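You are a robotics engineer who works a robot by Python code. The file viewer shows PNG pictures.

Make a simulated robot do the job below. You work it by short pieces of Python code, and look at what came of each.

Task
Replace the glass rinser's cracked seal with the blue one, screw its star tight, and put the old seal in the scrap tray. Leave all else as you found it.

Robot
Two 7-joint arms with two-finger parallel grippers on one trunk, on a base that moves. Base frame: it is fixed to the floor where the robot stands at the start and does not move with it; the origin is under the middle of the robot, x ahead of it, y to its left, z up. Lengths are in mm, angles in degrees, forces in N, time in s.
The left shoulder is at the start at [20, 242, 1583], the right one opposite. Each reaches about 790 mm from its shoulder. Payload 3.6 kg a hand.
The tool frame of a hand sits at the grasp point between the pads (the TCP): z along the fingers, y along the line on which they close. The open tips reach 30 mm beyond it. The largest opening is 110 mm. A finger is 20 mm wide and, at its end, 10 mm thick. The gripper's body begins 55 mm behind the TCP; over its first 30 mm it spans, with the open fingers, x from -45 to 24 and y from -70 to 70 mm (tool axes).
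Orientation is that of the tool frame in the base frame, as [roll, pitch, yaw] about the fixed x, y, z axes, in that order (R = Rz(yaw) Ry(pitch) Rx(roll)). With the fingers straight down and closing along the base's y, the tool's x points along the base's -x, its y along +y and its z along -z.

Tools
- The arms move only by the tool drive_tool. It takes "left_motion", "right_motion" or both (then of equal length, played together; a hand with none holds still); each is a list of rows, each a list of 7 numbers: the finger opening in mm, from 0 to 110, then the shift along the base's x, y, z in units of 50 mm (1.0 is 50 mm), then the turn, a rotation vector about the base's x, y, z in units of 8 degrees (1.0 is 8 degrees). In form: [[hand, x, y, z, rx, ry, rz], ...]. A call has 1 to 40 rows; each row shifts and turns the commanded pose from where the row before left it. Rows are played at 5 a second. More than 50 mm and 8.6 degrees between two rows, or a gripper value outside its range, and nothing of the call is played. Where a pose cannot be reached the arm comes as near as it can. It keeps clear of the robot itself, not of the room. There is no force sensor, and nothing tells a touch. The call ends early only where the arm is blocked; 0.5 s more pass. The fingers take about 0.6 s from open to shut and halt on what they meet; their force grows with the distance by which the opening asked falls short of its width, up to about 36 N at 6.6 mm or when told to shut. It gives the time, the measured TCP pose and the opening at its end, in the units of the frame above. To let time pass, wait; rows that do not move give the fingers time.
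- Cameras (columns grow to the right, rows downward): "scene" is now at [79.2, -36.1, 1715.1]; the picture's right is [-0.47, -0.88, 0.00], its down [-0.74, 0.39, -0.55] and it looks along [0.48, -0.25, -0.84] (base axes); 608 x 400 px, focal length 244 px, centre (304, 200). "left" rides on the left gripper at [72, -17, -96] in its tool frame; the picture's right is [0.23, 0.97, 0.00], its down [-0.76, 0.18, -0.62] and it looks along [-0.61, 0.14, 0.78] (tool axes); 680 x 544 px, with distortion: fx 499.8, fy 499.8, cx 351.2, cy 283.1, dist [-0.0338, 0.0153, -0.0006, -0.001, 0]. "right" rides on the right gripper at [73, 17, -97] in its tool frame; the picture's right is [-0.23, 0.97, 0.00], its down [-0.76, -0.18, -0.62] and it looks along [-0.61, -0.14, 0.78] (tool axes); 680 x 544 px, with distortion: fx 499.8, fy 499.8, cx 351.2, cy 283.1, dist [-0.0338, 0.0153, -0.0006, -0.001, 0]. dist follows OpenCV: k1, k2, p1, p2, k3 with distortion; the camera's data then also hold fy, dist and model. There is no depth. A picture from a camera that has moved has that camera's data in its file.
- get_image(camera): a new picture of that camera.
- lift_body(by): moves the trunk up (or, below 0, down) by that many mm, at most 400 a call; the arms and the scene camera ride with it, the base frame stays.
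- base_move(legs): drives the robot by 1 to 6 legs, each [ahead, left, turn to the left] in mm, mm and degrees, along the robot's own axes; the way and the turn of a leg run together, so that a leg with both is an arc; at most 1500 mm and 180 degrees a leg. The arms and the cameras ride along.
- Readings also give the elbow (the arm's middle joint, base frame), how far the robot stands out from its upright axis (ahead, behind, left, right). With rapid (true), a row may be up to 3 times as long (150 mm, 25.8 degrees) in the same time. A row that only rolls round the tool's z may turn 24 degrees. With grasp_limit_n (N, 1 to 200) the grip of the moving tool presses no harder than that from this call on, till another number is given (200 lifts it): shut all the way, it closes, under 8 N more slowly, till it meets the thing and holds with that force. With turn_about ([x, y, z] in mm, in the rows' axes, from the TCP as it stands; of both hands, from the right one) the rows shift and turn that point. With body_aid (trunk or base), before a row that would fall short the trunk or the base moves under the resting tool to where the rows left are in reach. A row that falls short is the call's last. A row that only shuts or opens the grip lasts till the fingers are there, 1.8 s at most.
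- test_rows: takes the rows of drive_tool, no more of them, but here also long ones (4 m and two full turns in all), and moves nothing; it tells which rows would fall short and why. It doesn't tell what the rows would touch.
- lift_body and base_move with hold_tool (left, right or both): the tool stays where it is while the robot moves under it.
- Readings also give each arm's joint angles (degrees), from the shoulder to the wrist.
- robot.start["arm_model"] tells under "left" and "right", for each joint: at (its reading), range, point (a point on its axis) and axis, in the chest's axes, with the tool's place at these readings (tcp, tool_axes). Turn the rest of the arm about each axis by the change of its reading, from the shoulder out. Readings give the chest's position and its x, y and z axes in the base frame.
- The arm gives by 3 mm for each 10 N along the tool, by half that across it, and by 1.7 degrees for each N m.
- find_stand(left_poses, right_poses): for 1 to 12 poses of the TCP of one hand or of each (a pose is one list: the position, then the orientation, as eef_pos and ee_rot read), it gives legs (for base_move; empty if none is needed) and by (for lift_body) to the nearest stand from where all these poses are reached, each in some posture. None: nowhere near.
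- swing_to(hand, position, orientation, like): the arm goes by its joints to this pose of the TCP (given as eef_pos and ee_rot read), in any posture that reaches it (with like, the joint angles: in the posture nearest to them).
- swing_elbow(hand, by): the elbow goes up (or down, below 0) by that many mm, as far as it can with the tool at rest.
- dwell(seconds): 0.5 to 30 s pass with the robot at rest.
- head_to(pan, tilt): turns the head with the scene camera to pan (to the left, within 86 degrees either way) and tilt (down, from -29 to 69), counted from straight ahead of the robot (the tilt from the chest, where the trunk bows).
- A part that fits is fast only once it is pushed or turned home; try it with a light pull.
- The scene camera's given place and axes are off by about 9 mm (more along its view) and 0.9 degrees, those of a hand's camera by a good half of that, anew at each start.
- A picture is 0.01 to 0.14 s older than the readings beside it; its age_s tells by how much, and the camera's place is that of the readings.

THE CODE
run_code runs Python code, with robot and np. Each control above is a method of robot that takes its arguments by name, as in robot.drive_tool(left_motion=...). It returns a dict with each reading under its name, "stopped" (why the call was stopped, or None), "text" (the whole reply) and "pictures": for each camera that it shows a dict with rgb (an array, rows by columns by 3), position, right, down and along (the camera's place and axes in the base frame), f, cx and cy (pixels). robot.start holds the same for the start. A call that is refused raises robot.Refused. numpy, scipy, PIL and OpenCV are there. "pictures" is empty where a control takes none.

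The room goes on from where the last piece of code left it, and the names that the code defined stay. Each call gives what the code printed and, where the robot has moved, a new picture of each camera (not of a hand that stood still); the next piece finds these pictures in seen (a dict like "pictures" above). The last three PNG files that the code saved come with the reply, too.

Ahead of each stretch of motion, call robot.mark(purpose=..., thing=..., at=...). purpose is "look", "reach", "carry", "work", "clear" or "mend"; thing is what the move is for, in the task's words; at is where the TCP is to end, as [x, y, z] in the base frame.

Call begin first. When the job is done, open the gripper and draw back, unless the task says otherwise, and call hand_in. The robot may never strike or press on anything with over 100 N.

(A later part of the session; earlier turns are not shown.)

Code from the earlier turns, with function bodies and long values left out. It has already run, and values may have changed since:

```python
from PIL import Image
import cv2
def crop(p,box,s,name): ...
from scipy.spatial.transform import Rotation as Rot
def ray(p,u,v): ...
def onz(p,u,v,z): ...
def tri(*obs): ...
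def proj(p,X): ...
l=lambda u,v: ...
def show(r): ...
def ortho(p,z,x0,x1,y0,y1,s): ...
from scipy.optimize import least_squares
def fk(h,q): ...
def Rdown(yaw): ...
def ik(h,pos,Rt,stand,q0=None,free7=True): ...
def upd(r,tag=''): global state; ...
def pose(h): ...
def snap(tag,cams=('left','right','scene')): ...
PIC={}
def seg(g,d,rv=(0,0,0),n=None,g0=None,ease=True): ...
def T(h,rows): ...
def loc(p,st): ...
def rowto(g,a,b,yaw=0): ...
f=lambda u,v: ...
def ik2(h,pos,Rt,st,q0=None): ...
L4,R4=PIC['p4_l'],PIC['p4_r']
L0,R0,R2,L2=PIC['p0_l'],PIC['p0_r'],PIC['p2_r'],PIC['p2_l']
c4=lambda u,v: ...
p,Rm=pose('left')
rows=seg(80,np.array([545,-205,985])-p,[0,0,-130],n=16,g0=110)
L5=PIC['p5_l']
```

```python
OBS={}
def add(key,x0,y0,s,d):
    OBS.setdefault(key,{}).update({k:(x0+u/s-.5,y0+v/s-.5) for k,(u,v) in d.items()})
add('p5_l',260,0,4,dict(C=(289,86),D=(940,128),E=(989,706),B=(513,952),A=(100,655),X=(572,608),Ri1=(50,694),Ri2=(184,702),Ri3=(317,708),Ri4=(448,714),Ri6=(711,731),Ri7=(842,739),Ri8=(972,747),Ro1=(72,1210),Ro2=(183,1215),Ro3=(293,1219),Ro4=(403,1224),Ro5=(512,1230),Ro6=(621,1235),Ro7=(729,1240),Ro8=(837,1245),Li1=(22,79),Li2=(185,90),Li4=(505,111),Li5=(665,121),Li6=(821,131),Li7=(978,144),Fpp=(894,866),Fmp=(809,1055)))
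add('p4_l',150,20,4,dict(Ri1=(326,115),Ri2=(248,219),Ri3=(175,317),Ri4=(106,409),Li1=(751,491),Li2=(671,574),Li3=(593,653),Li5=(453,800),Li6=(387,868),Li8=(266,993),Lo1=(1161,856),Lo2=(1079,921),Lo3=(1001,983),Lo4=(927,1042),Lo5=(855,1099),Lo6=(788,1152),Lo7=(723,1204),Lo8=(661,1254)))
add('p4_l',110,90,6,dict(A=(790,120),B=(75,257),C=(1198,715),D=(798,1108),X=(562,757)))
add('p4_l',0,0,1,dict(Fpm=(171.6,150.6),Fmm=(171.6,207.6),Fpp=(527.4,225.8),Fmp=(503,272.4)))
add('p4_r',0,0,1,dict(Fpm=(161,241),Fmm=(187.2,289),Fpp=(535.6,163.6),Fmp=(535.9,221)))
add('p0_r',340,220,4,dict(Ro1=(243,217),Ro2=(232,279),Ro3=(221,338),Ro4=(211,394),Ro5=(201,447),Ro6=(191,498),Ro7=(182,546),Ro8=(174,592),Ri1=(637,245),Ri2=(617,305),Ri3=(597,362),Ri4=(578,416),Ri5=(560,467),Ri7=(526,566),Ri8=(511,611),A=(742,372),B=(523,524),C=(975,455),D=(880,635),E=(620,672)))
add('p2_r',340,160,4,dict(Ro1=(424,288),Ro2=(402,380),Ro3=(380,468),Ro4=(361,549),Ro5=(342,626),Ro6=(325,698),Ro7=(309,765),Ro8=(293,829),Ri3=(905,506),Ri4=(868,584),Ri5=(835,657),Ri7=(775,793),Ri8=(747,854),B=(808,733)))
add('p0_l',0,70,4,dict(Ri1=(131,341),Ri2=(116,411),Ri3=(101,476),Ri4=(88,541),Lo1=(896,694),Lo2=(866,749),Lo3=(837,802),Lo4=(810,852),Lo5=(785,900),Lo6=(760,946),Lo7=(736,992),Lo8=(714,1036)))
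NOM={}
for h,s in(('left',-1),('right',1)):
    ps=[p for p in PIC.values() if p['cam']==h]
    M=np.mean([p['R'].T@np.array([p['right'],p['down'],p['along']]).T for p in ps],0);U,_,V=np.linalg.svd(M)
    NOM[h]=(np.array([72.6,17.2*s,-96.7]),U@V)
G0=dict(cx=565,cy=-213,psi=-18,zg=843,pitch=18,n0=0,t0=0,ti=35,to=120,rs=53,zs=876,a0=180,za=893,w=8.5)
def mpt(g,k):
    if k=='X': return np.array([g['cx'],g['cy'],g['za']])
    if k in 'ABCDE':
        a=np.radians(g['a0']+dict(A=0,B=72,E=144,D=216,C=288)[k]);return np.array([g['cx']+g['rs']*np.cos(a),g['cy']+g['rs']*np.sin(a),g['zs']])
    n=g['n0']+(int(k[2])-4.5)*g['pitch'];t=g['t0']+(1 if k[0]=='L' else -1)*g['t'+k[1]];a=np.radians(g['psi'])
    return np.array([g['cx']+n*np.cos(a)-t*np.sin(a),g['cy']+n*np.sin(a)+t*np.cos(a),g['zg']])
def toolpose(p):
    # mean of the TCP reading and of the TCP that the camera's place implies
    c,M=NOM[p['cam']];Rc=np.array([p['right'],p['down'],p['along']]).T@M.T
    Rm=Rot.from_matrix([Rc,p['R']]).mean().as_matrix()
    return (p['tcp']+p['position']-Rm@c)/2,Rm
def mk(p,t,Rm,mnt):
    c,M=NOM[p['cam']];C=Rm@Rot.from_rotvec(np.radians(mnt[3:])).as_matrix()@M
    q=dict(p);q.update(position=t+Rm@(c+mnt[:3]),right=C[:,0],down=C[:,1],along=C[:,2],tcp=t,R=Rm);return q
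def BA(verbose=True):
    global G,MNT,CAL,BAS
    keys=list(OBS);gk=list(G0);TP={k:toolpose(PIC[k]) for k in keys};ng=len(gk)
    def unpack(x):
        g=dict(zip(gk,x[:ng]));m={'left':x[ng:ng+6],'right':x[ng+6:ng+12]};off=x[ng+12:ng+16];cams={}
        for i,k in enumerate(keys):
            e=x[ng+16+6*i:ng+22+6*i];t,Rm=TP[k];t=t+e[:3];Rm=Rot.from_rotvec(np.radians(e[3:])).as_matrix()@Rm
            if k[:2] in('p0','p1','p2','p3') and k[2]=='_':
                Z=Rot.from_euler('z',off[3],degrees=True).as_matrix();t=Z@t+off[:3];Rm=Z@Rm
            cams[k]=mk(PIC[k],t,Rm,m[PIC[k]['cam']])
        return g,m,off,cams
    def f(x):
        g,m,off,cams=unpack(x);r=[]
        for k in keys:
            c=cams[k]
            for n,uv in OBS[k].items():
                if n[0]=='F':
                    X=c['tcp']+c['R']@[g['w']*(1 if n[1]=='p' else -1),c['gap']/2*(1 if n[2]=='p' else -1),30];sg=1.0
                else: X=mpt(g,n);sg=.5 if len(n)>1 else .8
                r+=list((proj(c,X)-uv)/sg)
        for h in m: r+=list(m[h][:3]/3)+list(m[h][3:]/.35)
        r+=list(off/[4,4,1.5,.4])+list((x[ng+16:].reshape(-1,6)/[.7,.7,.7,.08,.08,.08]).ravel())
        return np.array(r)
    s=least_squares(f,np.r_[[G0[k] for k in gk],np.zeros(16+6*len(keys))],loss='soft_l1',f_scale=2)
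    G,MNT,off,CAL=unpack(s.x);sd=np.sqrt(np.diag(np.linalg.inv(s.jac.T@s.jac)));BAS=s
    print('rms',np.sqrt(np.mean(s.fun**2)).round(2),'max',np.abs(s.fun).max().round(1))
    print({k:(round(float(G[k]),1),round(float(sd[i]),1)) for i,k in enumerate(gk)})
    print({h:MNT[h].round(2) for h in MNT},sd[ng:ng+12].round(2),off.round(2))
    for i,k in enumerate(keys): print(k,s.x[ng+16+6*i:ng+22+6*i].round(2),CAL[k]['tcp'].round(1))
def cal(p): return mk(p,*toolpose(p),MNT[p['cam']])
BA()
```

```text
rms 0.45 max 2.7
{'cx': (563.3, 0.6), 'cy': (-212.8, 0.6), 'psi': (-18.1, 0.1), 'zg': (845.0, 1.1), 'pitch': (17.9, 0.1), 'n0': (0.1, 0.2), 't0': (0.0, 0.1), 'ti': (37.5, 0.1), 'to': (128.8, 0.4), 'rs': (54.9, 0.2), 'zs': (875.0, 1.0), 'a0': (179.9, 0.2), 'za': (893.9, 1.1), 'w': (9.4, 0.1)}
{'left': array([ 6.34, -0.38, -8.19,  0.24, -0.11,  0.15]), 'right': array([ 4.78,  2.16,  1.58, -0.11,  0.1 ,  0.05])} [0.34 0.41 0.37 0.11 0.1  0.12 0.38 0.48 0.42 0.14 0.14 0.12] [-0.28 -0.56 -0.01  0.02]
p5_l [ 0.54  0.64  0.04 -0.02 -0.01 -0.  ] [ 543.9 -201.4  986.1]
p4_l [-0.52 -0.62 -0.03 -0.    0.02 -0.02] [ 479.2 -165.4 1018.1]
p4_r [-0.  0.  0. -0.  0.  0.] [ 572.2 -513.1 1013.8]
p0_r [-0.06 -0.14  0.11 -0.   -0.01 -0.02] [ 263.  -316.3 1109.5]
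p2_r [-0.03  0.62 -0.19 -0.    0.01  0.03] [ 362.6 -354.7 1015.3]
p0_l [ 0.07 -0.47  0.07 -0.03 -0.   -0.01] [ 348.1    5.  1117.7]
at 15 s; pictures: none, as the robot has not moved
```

```python
print(ik2('left',Rot.from_euler('z',0).apply([563.3,-212.8,907]),Rdown(-117.8),(0,0,0,0)))
p=CAL['p5_l']['tcp']
rows=seg(48,np.array([563.3,-212.8,936])-p,[0,0,-135],n=17,g0=80)
T('left',rows+seg(48,[0,0,-29])+[[20,0,0,0,0,0,320/8]])
upd(robot.drive_tool(left_motion=rows));snap('p6',('left',));
L6=PIC['p6_l'];c=cal(L6);print({k:proj(c,mpt(G,k)).round(1) for k in 'ABCDEX'})
crop(L6,(160,0,560,400),3,'a.png')
```

```text
(array([  49.,   -5.,  -65.,   71.,   78., -118.,  -28.]), 0.0, array([ 365.,   -2., 1092.]))
left every row is in reach
 t 19.3 stopped None
  left [563.7, -214.8, 935.6] [180.0, -0.1, -72.7] gap 48.0 q [50.4, -4.9, -64.5, 73.9, 82.7, -123.3, -158.0] el [370.8, 2.7, 1099.2]
  right [570.9, -511.9, 1016.7] [179.9, 0.0, -167.7] gap 109.9 q [15.5, 43.6, -5.8, 119.7, 157.4, 164.0, 133.0] el [355.4, -663.4, 1085.9]
{'A': array([470. , 241.9]), 'B': array([479.5,  73.2]), 'C': array([323. , 291.8]), 'D': array([202.3, 190.5]), 'E': array([277. ,  24.8]), 'X': array([350.1, 203.4])}
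at 19 s; pictures: scene, left, a.png
```

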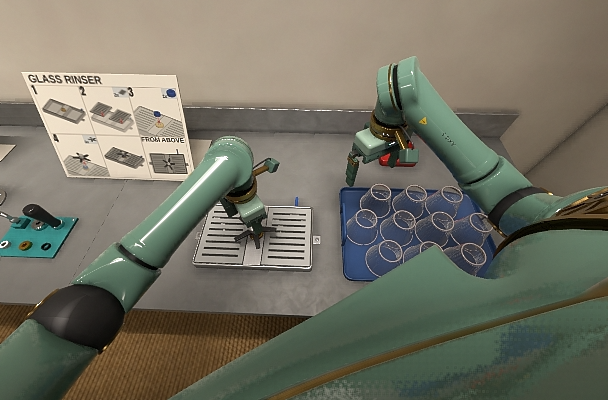

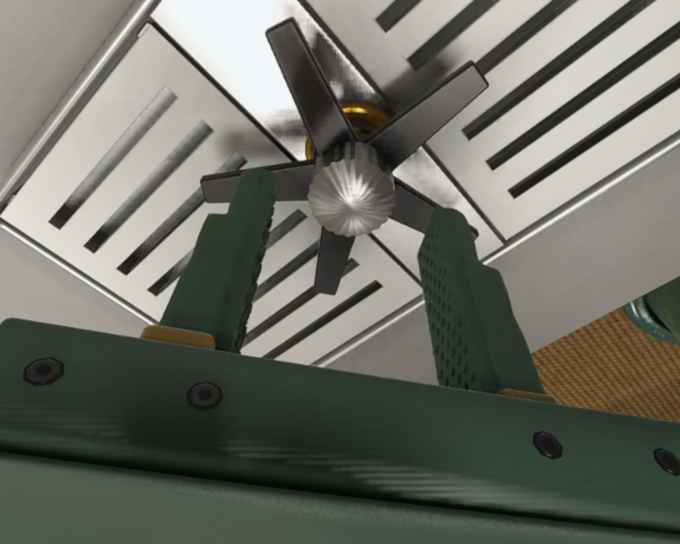

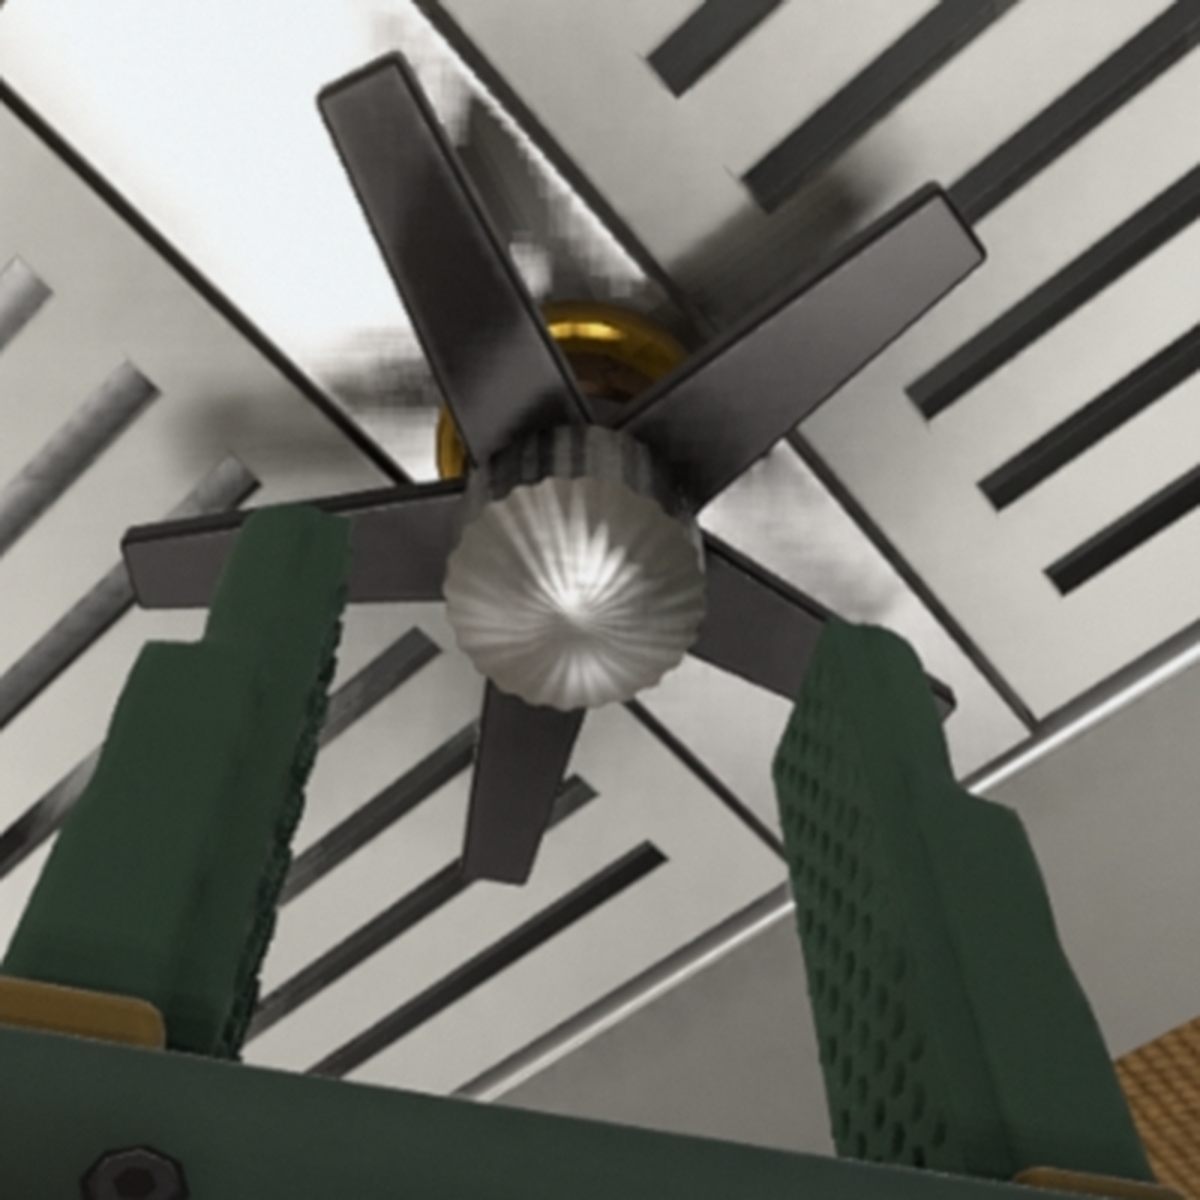

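```python
add('p6_l',160,0,3,dict(E=(361,84),B=(958,226),C=(494,881),D=(133,577),X=(573,610),Ri3=(917,406),Ri2=(989,499),Ri1=(1054,584),Ri5=(757,195),Ri6=(663,79),Li8=(36,274),Li7=(144,376),Li6=(246,469),Li4=(428,638),Li2=(586,784),Li1=(658,850),Fpm=(351,518),Fpp=(828,621),Fmp=(773,768)))
BA()
c=CAL['p6_l']
def circ(c,ctr,r,z,n=60): return np.array([proj(c,[ctr[0]+r*np.cos(a),ctr[1]+r*np.sin(a),z]) for a in np.linspace(0,2*np.pi,n)])
def overlay(c,box,s,curves,name,gam=1):
    im=cv2.resize(((c['rgb'][box[1]:box[3],box[0]:box[2]]/255.)**gam*255).astype('u1'),None,fx=s,fy=s,interpolation=cv2.INTER_CUBIC)
    for cv,col in curves:
        for u,v in cv: cv2.circle(im,(int(round((u+.5-box[0])*s)),int(round((v+.5-box[1])*s))),1,col,-1)
    Image.fromarray(im).save(name)
ct=(G['cx'],G['cy'])
overlay(c,(280,80,430,250),7,[(circ(c,ct,14,G['zs']),(255,0,0)),(circ(c,ct,14,G['zs']+13),(0,255,0)),(circ(c,ct,20,G['zg']+4),(0,255,255))],'a.png')
c=cal(R0) if 'p0_r' not in CAL else CAL['p0_r']
overlay(c,(480,300,580,390),11,[(circ(c,ct,14,G['zs']),(255,0,0)),(circ(c,ct,14,G['zs']+13),(0,255,0)),(circ(c,ct,20,G['zg']+4),(0,255,255))],'b.png',.7)
```

```text
rms 0.51 max 2.7
{'cx': (563.0, 0.5), 'cy': (-212.7, 0.5), 'psi': (-18.2, 0.1), 'zg': (845.1, 0.9), 'pitch': (17.9, 0.1), 'n0': (0.0, 0.1), 't0': (0.0, 0.1), 'ti': (37.4, 0.1), 'to': (128.5, 0.4), 'rs': (54.8, 0.2), 'zs': (875.0, 0.8), 'a0': (179.9, 0.2), 'za': (893.3, 0.9), 'w': (9.5, 0.1)}
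{'left': array([ 6.2 , -0.17, -8.03,  0.31, -0.08,  0.17]), 'right': array([ 4.73,  2.13,  1.57, -0.12,  0.12,  0.05])} [0.31 0.35 0.35 0.09 0.09 0.11 0.37 0.47 0.42 0.14 0.14 0.12] [ 0.08 -0.04 -0.41 -0.01]
p5_l [ 0.32  0.69 -0.07 -0.05  0.   -0.01] [ 543.7 -201.3  986. ]
p4_l [-0.69 -0.4  -0.15  0.02  0.02 -0.02] [ 479.  -165.1 1018. ]
p4_r [-0. -0.  0. -0.  0.  0.] [ 572.2 -513.1 1013.8]
p0_r [ 0.02 -0.14  0.07 -0.   -0.01 -0.02] [ 263.3 -315.9 1109.1]
p2_r [-0.05  0.71 -0.21 -0.    0.01  0.03] [ 362.7 -354.3 1014.9]
p0_l [ 0.03 -0.52  0.05 -0.03 -0.   -0.01] [ 348.4    5.3 1117.3]
p6_l [ 0.32 -0.24  0.32 -0.02 -0.04  0.02] [ 564.  -214.7  935.3]
at 19 s; pictures: a.png, b.png
```

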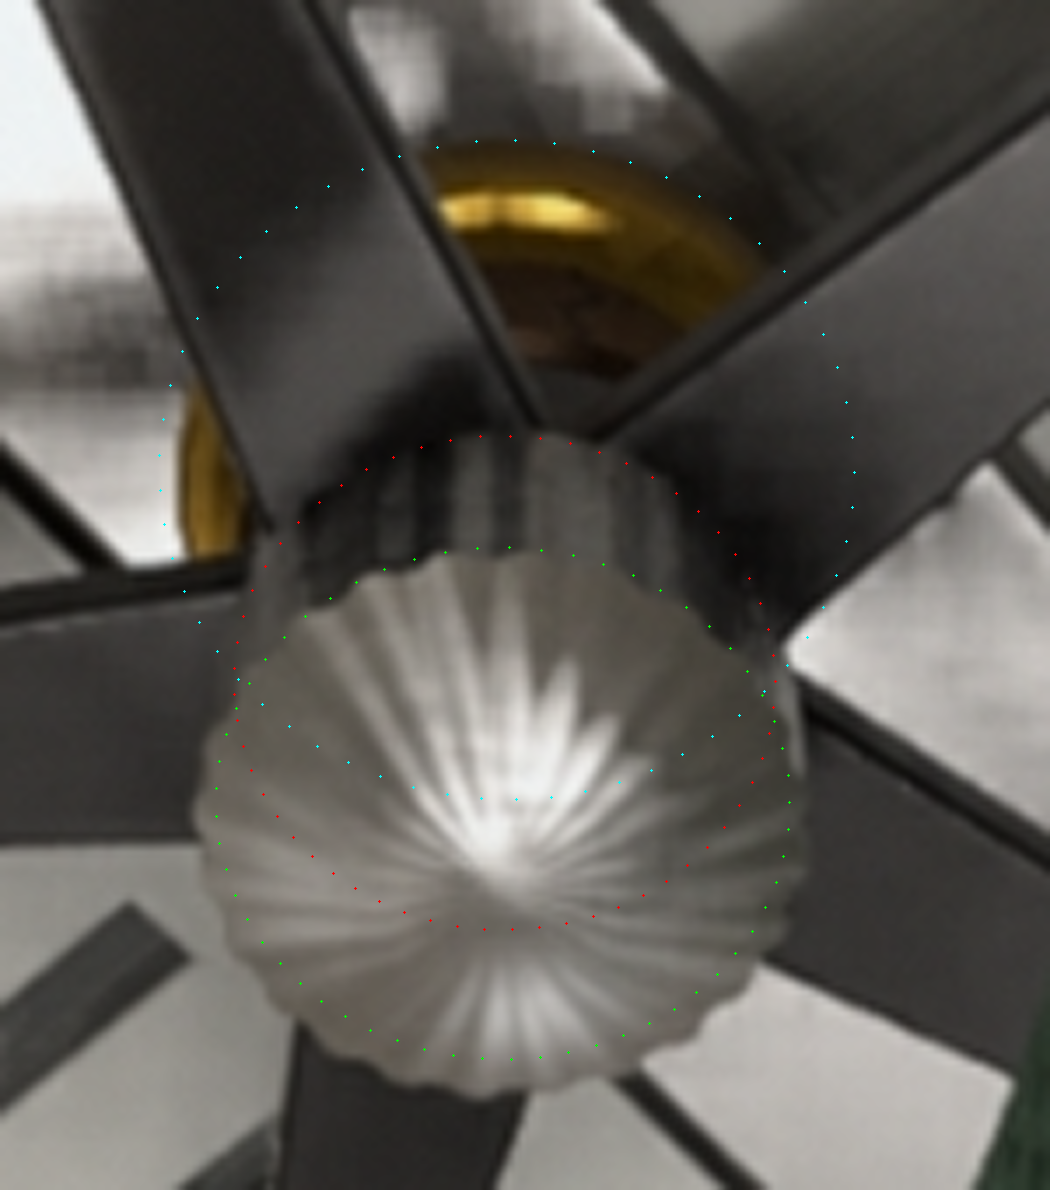

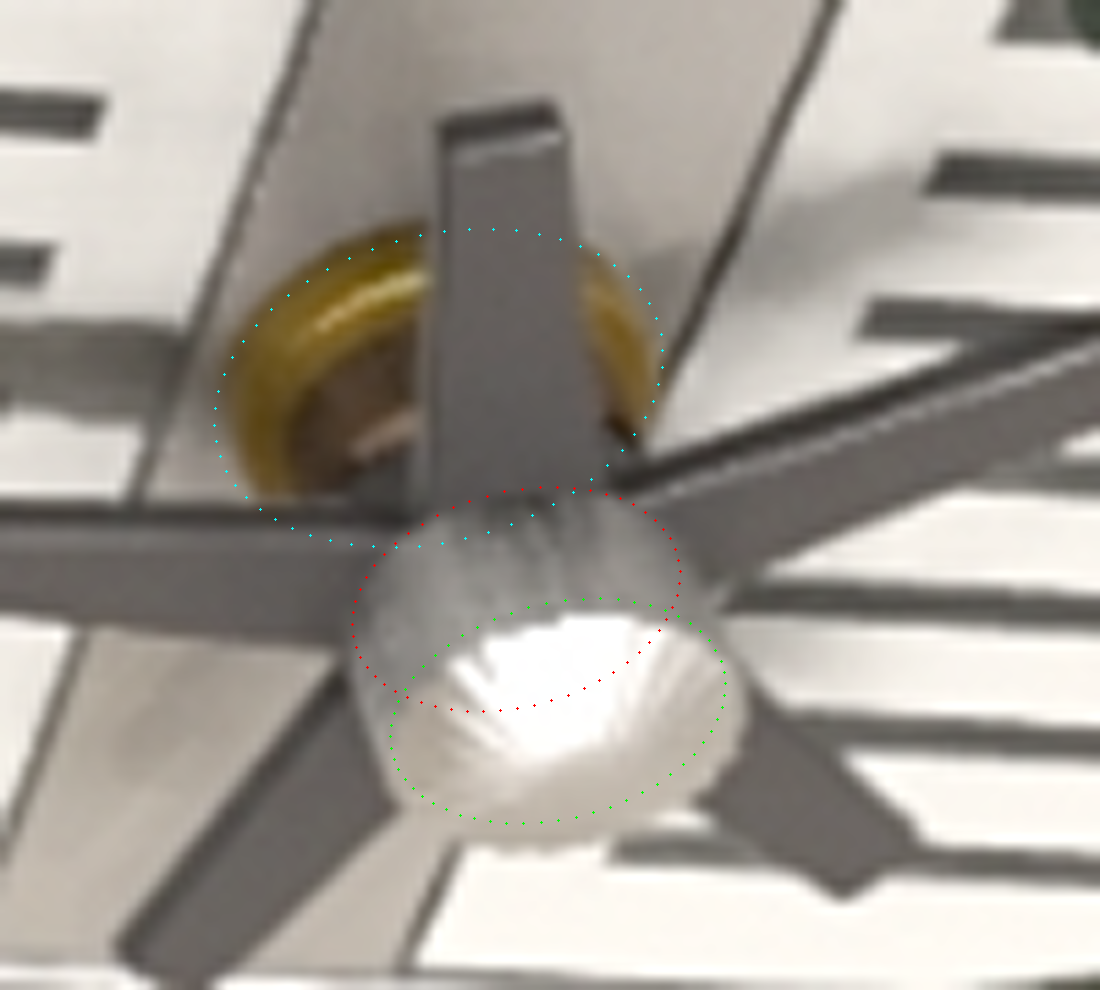

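```python
AX=np.array([563.0,-212.7])
d=np.array([*AX,907.5])-CAL['p6_l']['tcp']
rows=seg(44,[d[0],d[1],-10],n=1)+seg(42,[0,0,d[2]+10],n=3)+[[0,0,0,0,0,0,0]]
upd(robot.drive_tool(left_motion=rows));snap('p7',('left',));
c=cal(PIC['p7_l']);print(c['tcp'],{k:proj(c,mpt(G,k)).round(1) for k in 'ABCDEX'})
crop(c,(160,0,560,400),3,'a.png')
```

```text
t 20.9 stopped None
  left [563.7, -213.0, 908.3] [180.0, 0.0, -72.6] gap 28.9 q [48.6, -5.2, -65.7, 70.4, 77.7, -117.4, -162.7] el [363.0, -4.5, 1093.9]
  right [571.4, -511.7, 1016.5] [179.9, -0.1, -167.7] gap 109.9 q [15.5, 43.6, -5.8, 119.7, 157.4, 164.0, 133.0] el [355.4, -663.4, 1085.9]
[ 563.42288871 -213.07003888  908.32808847] {'A': array([486. , 281.4]), 'B': array([502.1,  97.5]), 'C': array([321.2, 333.2]), 'D': array([184.5, 225.9]), 'E': array([266.9,  42. ]), 'X': array([351.7, 244.6])}
at 21 s; pictures: scene, left, a.png
```

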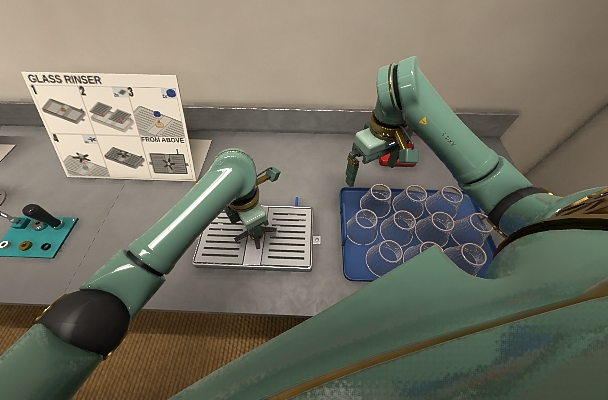

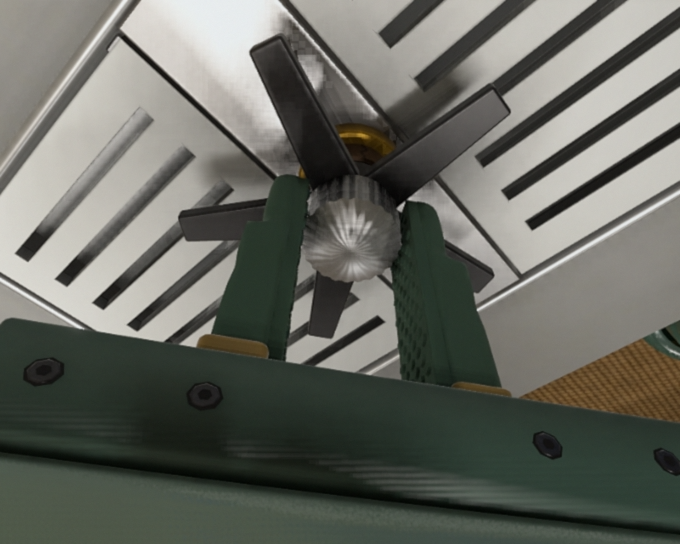

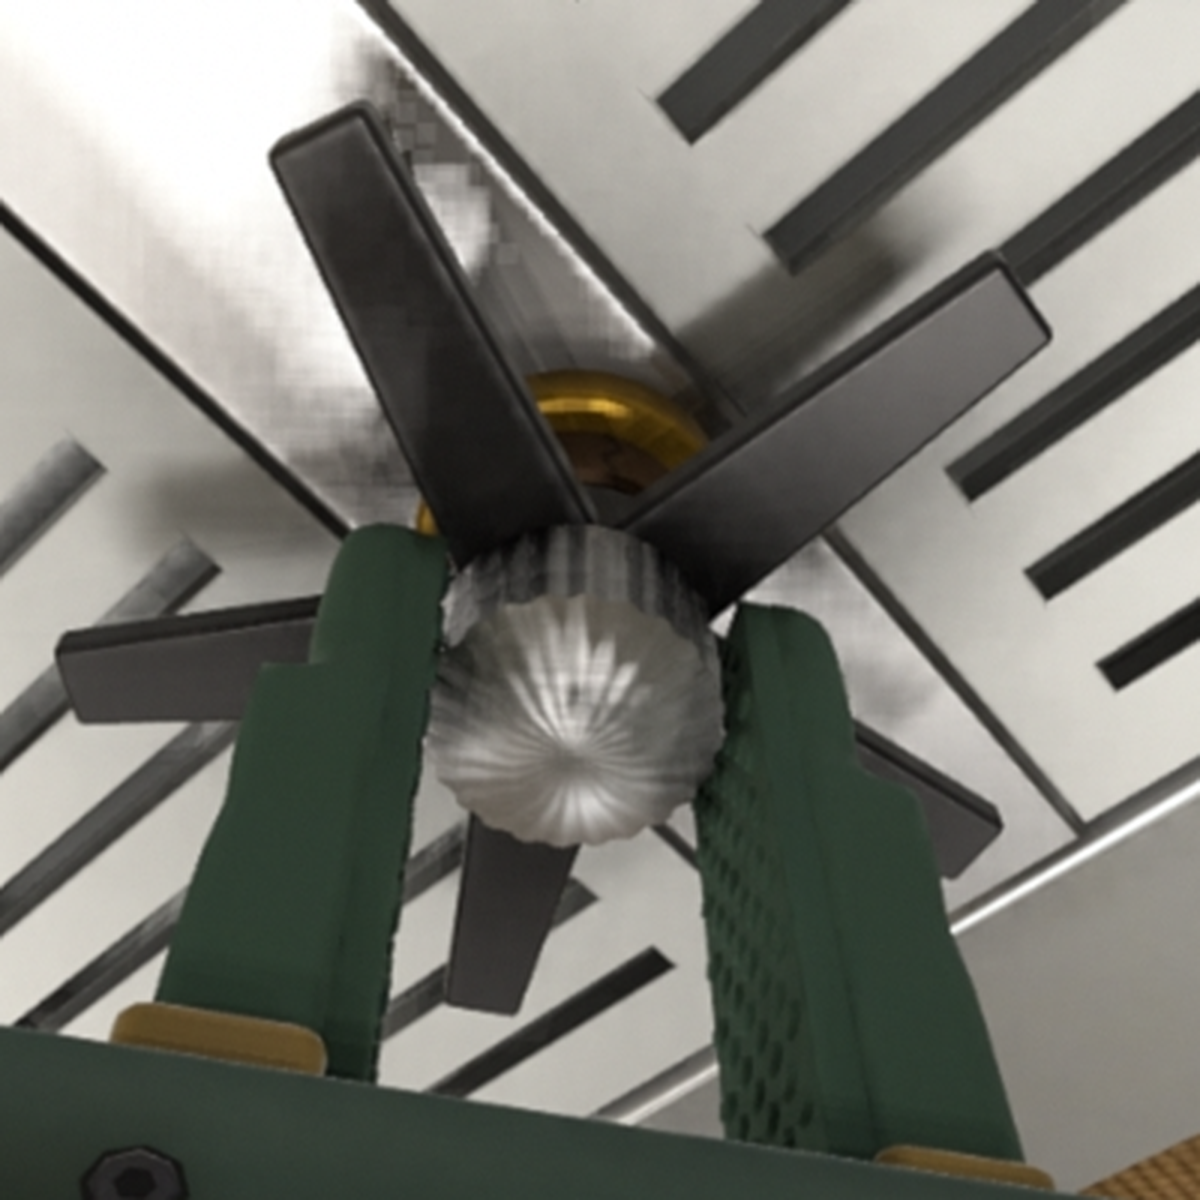

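```python
def roll(g,ang,dz=0,step=16):
    s=np.sign(ang);A=abs(ang)
    head=[4,8];tail=[8,4];n=max(1,int(np.ceil((A-24)/step)))
    rows=[[g,0,0,dz/4/50,0,0,s*a/8] for a in head]+[[g,0,0,0,0,0,s*(A-24)/n/8]]*n+[[g,0,0,dz/4/50,0,0,s*a/8] for a in tail]
    return rows
robot.mark(purpose='work',thing='star of the glass rinser',at=[563,-213,911])
upd(robot.drive_tool(left_motion=roll(0,325,2.5)));snap('p8',('left',));
c=cal(PIC['p8_l']);print(c['tcp'])
crop(c,(160,0,560,400),3,'a.png')
```

```text
t 26.0 stopped None
  left [562.9, -214.2, 908.3] [-179.9, 0.2, -107.6] gap 28.9 q [35.8, -13.9, -44.6, 71.1, 60.1, -129.5, 154.6] el [326.3, -54.4, 1061.6]
  right [571.5, -512.8, 1013.9] [179.9, -0.1, -167.7] gap 109.9 q [15.6, 43.7, -5.8, 119.7, 157.5, 164.1, 133.1] el [354.8, -661.8, 1086.8]
[ 562.74325419 -213.70909388  908.92588788]
at 26 s; pictures: scene, left, a.png
```

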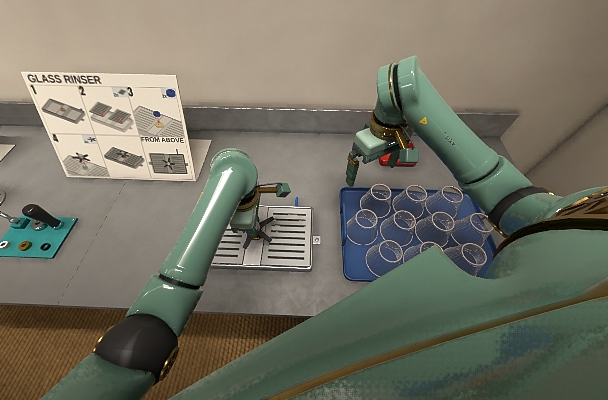

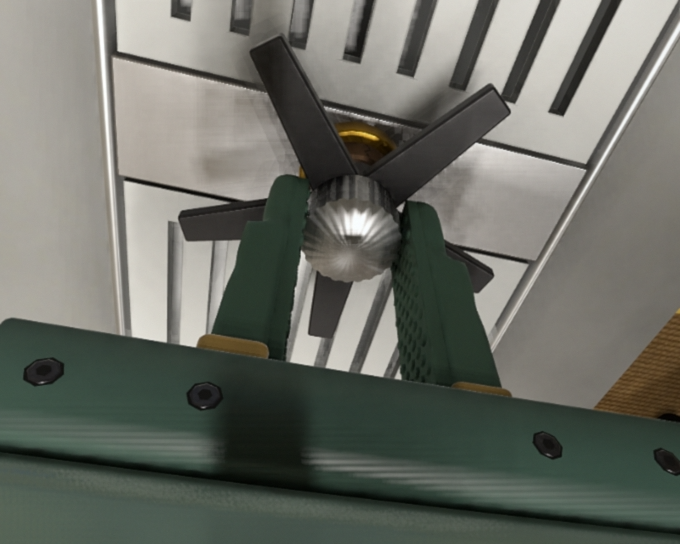

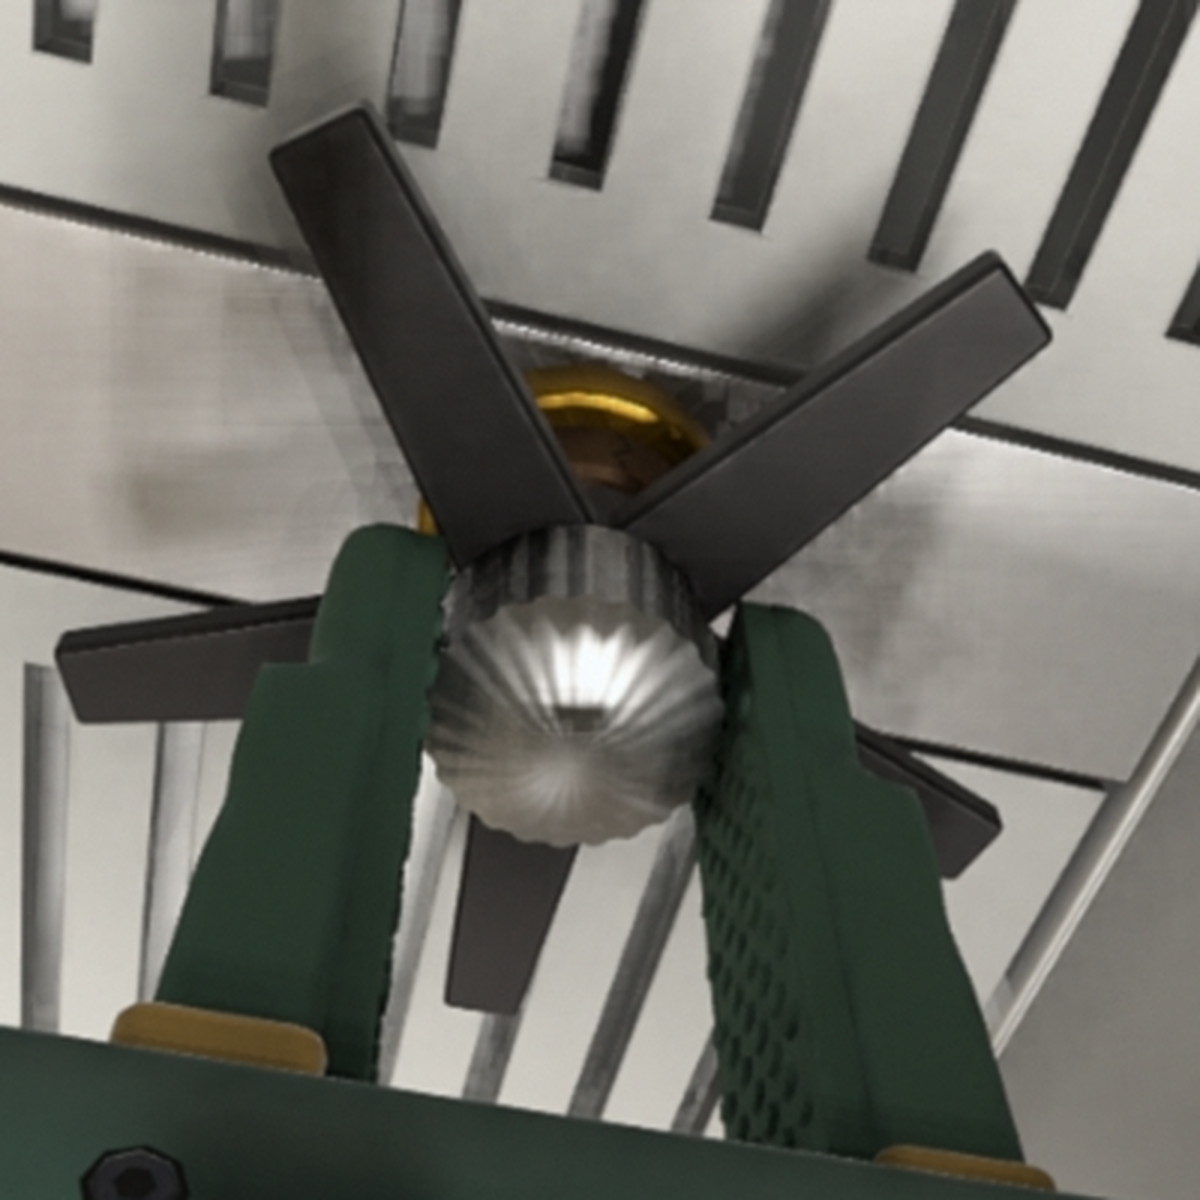

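```python
def pnp(key,x0,y0,s,d,verbose=True):
    p=PIC[key];t,Rm=toolpose(p);m=MNT[p['cam']]
    def cam(x): return mk(p,t+x[:3],Rot.from_rotvec(np.radians(x[3:])).as_matrix()@Rm,m)
    def f(x):
        c=cam(x);return np.r_[np.concatenate([(proj(c,mpt(G,k))-(x0+u/s-.5,y0+v/s-.5))/.4 for k,(u,v) in d.items()]),x[:3]/1.5,x[3:]/.1]
    r=least_squares(f,np.zeros(6));c=cam(r.x);CAL[key]=c
    if verbose: print(key,'tcp',c['tcp'].round(2),'corr',r.x.round(2),'rms',np.sqrt(np.mean(r.fun**2)).round(2))
    return c
pnp('p7_l',160,0,3,dict(Ri6=(674,122),Ri5=(777,255),Ri3=(958,484),Ri2=(1035,585),Ri1=(1106,676),Li8=(88,452),Li7=(204,553),Li2=(586,888),Li1=(664,957)))
pnp('p8_l',160,0,3,dict(Ri8=(62,57),Ri7=(238,101),Ri6=(411,145),Ri5=(575,185),Ri4=(736,226),Ri3=(891,267),Ri2=(1045,305),Li8=(47,665)));
```

```text
p7_l tcp [ 572.41 -219.06  923.11] corr [ 8.99 -5.99 14.78 -1.77  0.17 -2.69] rms 23.17
p8_l tcp [ 562.53 -214.18  908.9 ] corr [-0.21 -0.47 -0.03  0.06 -0.05 -0.03] rms 0.82
at 26 s; pictures: none, as the robot has not moved
```

```python
pnp('p7_l',160,0,3,dict(Ri6=(674,122),Ri5=(777,255),Ri3=(958,484),Ri2=(1035,585),Ri1=(1106,676),Li7=(88,452),Li6=(204,553),Li2=(586,888),Li1=(664,957)));
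```

```text
p7_l tcp [ 563.37 -213.86  907.81] corr [-0.06 -0.79 -0.52 -0.05  0.01 -0.05] rms 0.49
at 26 s; pictures: none, as the robot has not moved
```

```python
def back(g,ang,dz=(0,0,0)):
    s=np.sign(ang);A=abs(ang);n=int(np.ceil((A-16)/23.5))
    return [[g,0,0,0,0,0,0],[g,0,0,0,0,0,s]]+[[g,0,0,0,0,0,s*(A-16)/n/8]]*n+[[g,*(np.array(dz)/50),0,0,s]]
rows=back(42,-320,(0,0.5,-1.4))+[[0,0,0,0,0,0,0]]
T('left',rows)
upd(robot.drive_tool(left_motion=rows));snap('p9',('left',));
upd(robot.drive_tool(left_motion=roll(0,325,4)));snap('p10',('left',));
crop(PIC['p9_l'],(160,0,560,400),3,'a.png');crop(PIC['p10_l'],(160,0,560,400),3,'b.png')
print(cal(PIC['p9_l'])['tcp'],cal(PIC['p10_l'])['tcp'])
```

```text
left every row is in reach
 t 30.5 stopped None
  left [563.6, -211.8, 908.3] [-179.9, 0.0, -67.6] gap 28.7 q [55.2, -2.5, -75.5, 71.1, 84.2, -110.2, -156.1] el [382.3, 14.8, 1114.4]
  right [572.0, -511.8, 1015.1] [179.9, 0.0, -167.7] gap 109.9 q [15.6, 43.6, -5.8, 119.7, 157.4, 164.0, 133.0] el [354.7, -661.5, 1086.0]
 t 35.4 stopped None
  left [563.5, -211.7, 910.3] [-179.9, 0.1, -102.6] gap 28.7 q [36.4, -13.1, -45.4, 71.4, 61.5, -129.4, 160.2] el [325.8, -49.8, 1062.6]
  right [572.4, -512.1, 1014.9] [179.9, -0.1, -167.7] gap 109.9 q [15.6, 43.7, -5.8, 119.7, 157.5, 164.1, 133.1] el [354.7, -661.5, 1086.0]
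[ 562.93083278 -211.7399317   908.16488399] [ 563.39092312 -210.84739061  910.58789444]
at 35 s; pictures: scene, left, a.png, b.png
```

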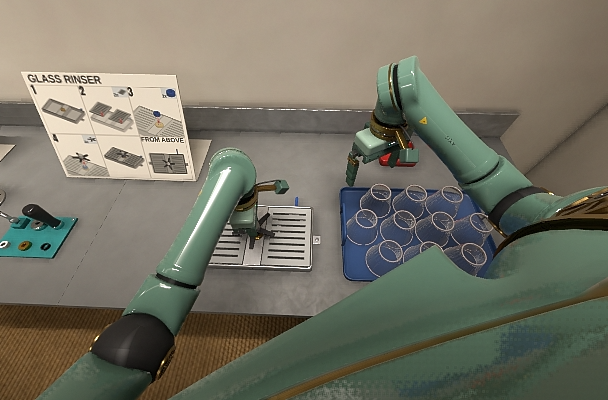

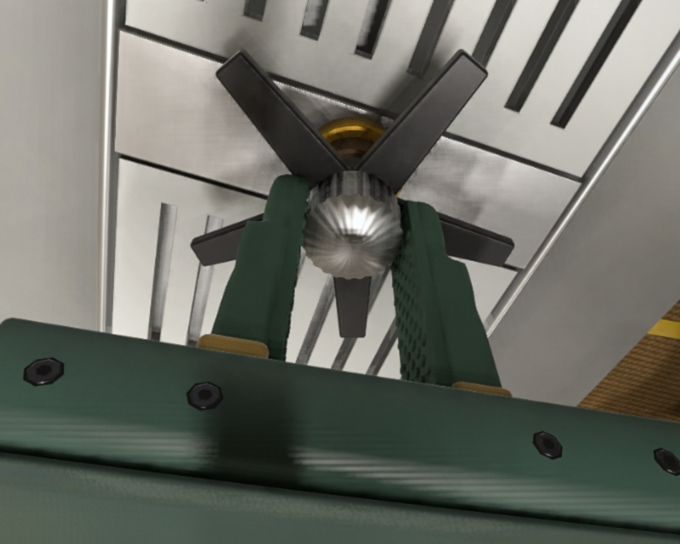

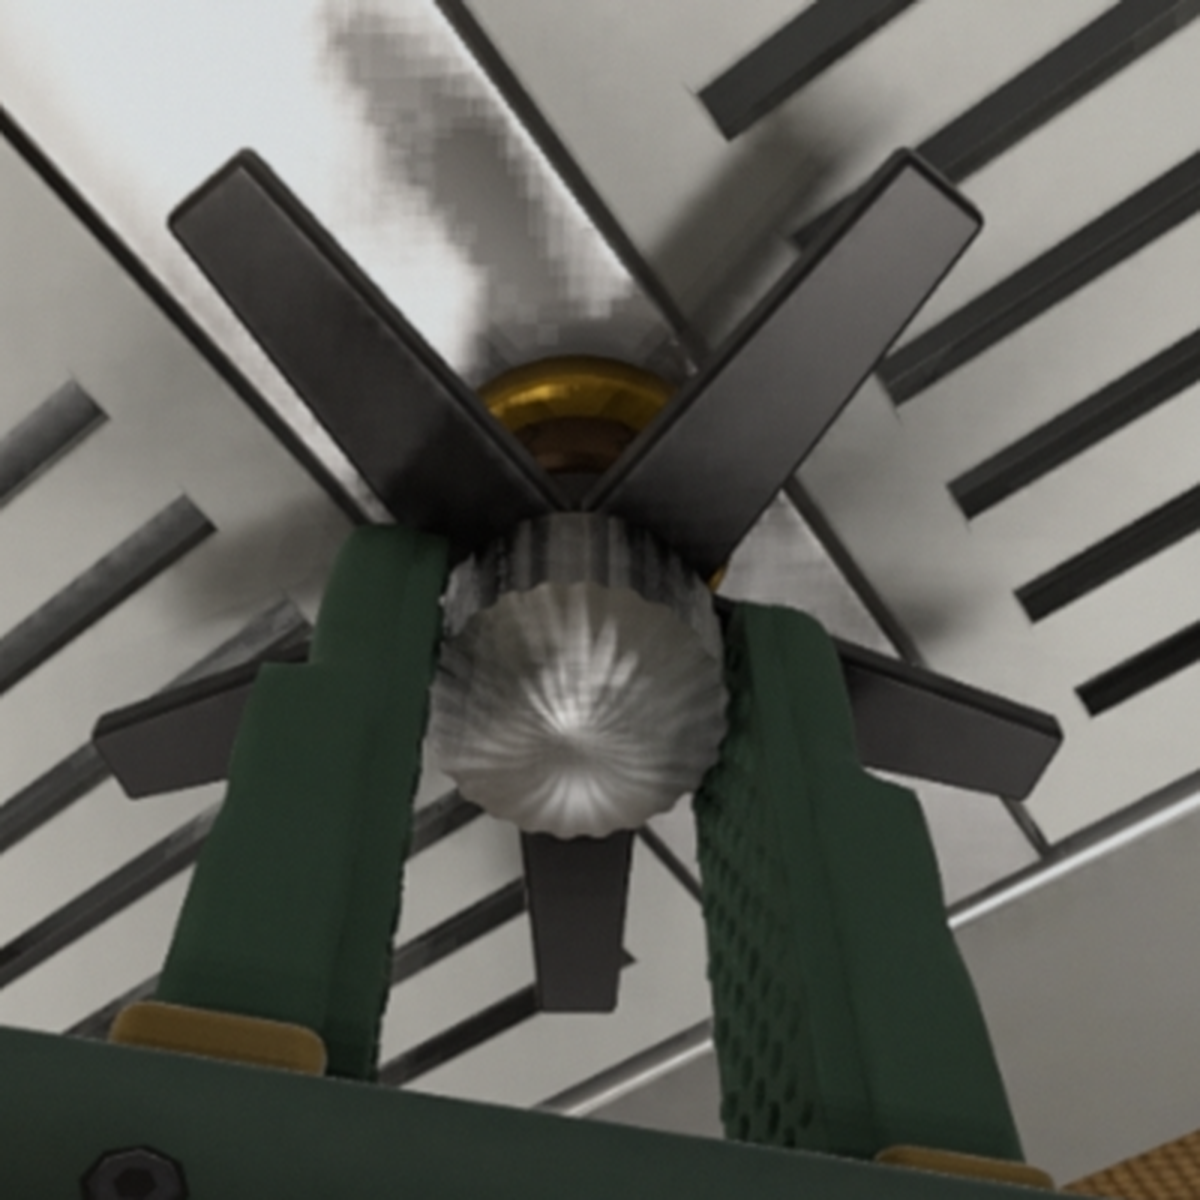

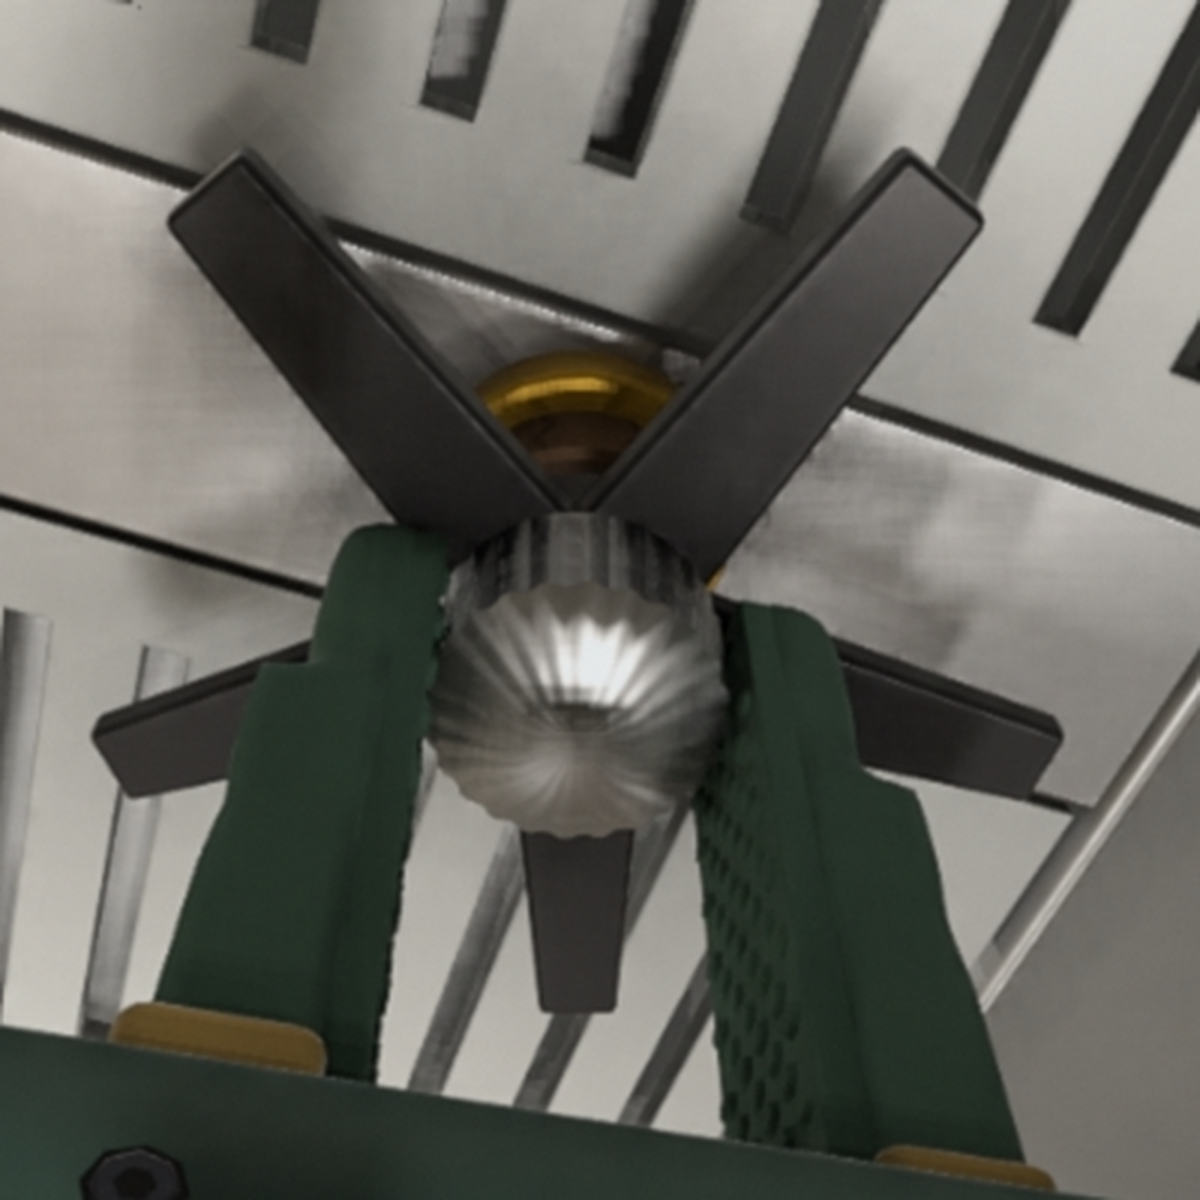

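```python
pnp('p9_l',160,0,3,dict(Ri6=(713,116),Ri4=(888,391),Ri3=(958,502),Ri2=(1023,607),Ri1=(1084,703),Li7=(92,397),Li6=(201,511)))
pnp('p10_l',160,0,3,dict(Ri7=(277,55),Ri6=(446,114),Ri5=(609,170),Ri4=(765,225),Ri2=(1055,329),Li8=(29,613),Li7=(167,650)))
def starfit(key,x0,y0,s,pts):
    c=CAL[key];uv=np.array([(x0+u/s-.5,y0+v/s-.5) for u,v in pts.values()]);ks=list(pts)
    def f(x): return np.concatenate([proj(c,[x[0]+G['rs']*np.cos(np.radians(x[3]+72*k)),x[1]+G['rs']*np.sin(np.radians(x[3]+72*k)),x[2]]) for k in ks])-uv.ravel()
    r=min((least_squares(f,[*c['tcp'][:2],c['tcp'][2]-32,a]) for a in(0,90,180,270)),key=lambda r:r.cost)
    print(key,'star',r.x[:3].round(2),'ang',round(r.x[3]%360,1),'mod72',round(r.x[3]%72,1),'in tool',(c['R'].T@(r.x[:3]-c['tcp'])).round(2),'rms',np.sqrt(np.mean(r.fun**2)).round(2));return r.x
s7={0:(320,139),1:(68,688),2:(480,1009),3:(978,852),4:(1023,302)}
s9={0:(206,194),1:(113,767),2:(577,1011),3:(1043,769),4:(944,194)}
for k,s in(('p7_l',s7),('p8_l',s7),('p9_l',s9),('p10_l',s9)): starfit(k,160,0,3,s)
```

```text
p9_l tcp [ 563.03 -212.52  908.74] corr [ 0.09 -0.78  0.57  0.01  0.01 -0.02] rms 1.03
p10_l tcp [ 562.94 -212.85  910.44] corr [-0.45 -2.01 -0.15  0.05 -0.02 -0.17] rms 0.8
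p7_l star [ 562.94 -212.75  875.13] ang 323.8 mod72 35.8 in tool [-1.18  0.1  32.67] rms 0.57
p8_l star [ 562.9  -212.97  876.31] ang 288.9 mod72 0.9 in tool [-1.15  0.08 32.59] rms 0.64
p9_l star [ 563.17 -212.79  876.44] ang 341.5 mod72 53.5 in tool [3.00e-01 3.00e-02 3.23e+01] rms 0.21
p10_l star [ 562.96 -213.11  878.2 ] ang 306.3 mod72 18.3 in tool [3.300e-01 1.000e-02 3.224e+01] rms 0.26
at 35 s; pictures: none, as the robot has not moved
```

```python
rows=[[42,0,0,0,0,0,0]]+back(42,-325,(0,-0.3,-2.2))+[[0,0,0,0,0,0,0]]
upd(robot.drive_tool(left_motion=rows));snap('p11',('left',));
upd(robot.drive_tool(left_motion=roll(0,325,4.5)));snap('p12',('left',));
crop(PIC['p11_l'],(160,0,560,400),3,'a.png');crop(PIC['p12_l'],(160,0,560,400),3,'b.png')
print(cal(PIC['p11_l'])['tcp'],cal(PIC['p12_l'])['tcp'])
```

```text
t 40.2 stopped None
  left [563.1, -211.9, 910.2] [180.0, 0.0, -67.7] gap 28.3 q [55.2, -2.6, -75.3, 71.2, 84.4, -110.6, -155.8] el [384.6, 15.0, 1117.8]
  right [572.3, -511.6, 1015.1] [179.9, 0.0, -167.7] gap 109.9 q [15.6, 43.6, -5.8, 119.7, 157.4, 164.0, 133.0] el [354.7, -661.5, 1086.0]
 t 45.3 stopped None
  left [563.8, -212.9, 911.5] [-179.9, 0.0, -102.5] gap 28.3 q [37.1, -12.7, -46.4, 71.5, 62.9, -129.5, 161.1] el [329.5, -46.1, 1066.0]
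  right [572.4, -511.2, 1016.0] [179.9, -0.1, -167.7] gap 109.9 q [15.6, 43.7, -5.8, 119.7, 157.5, 164.1, 133.1] el [355.9, -659.2, 1085.4]
[ 562.55651252 -211.44096908  910.09758644] [ 563.47773956 -212.49201958  911.30427844]
at 45 s; pictures: scene, a.png, b.png
```

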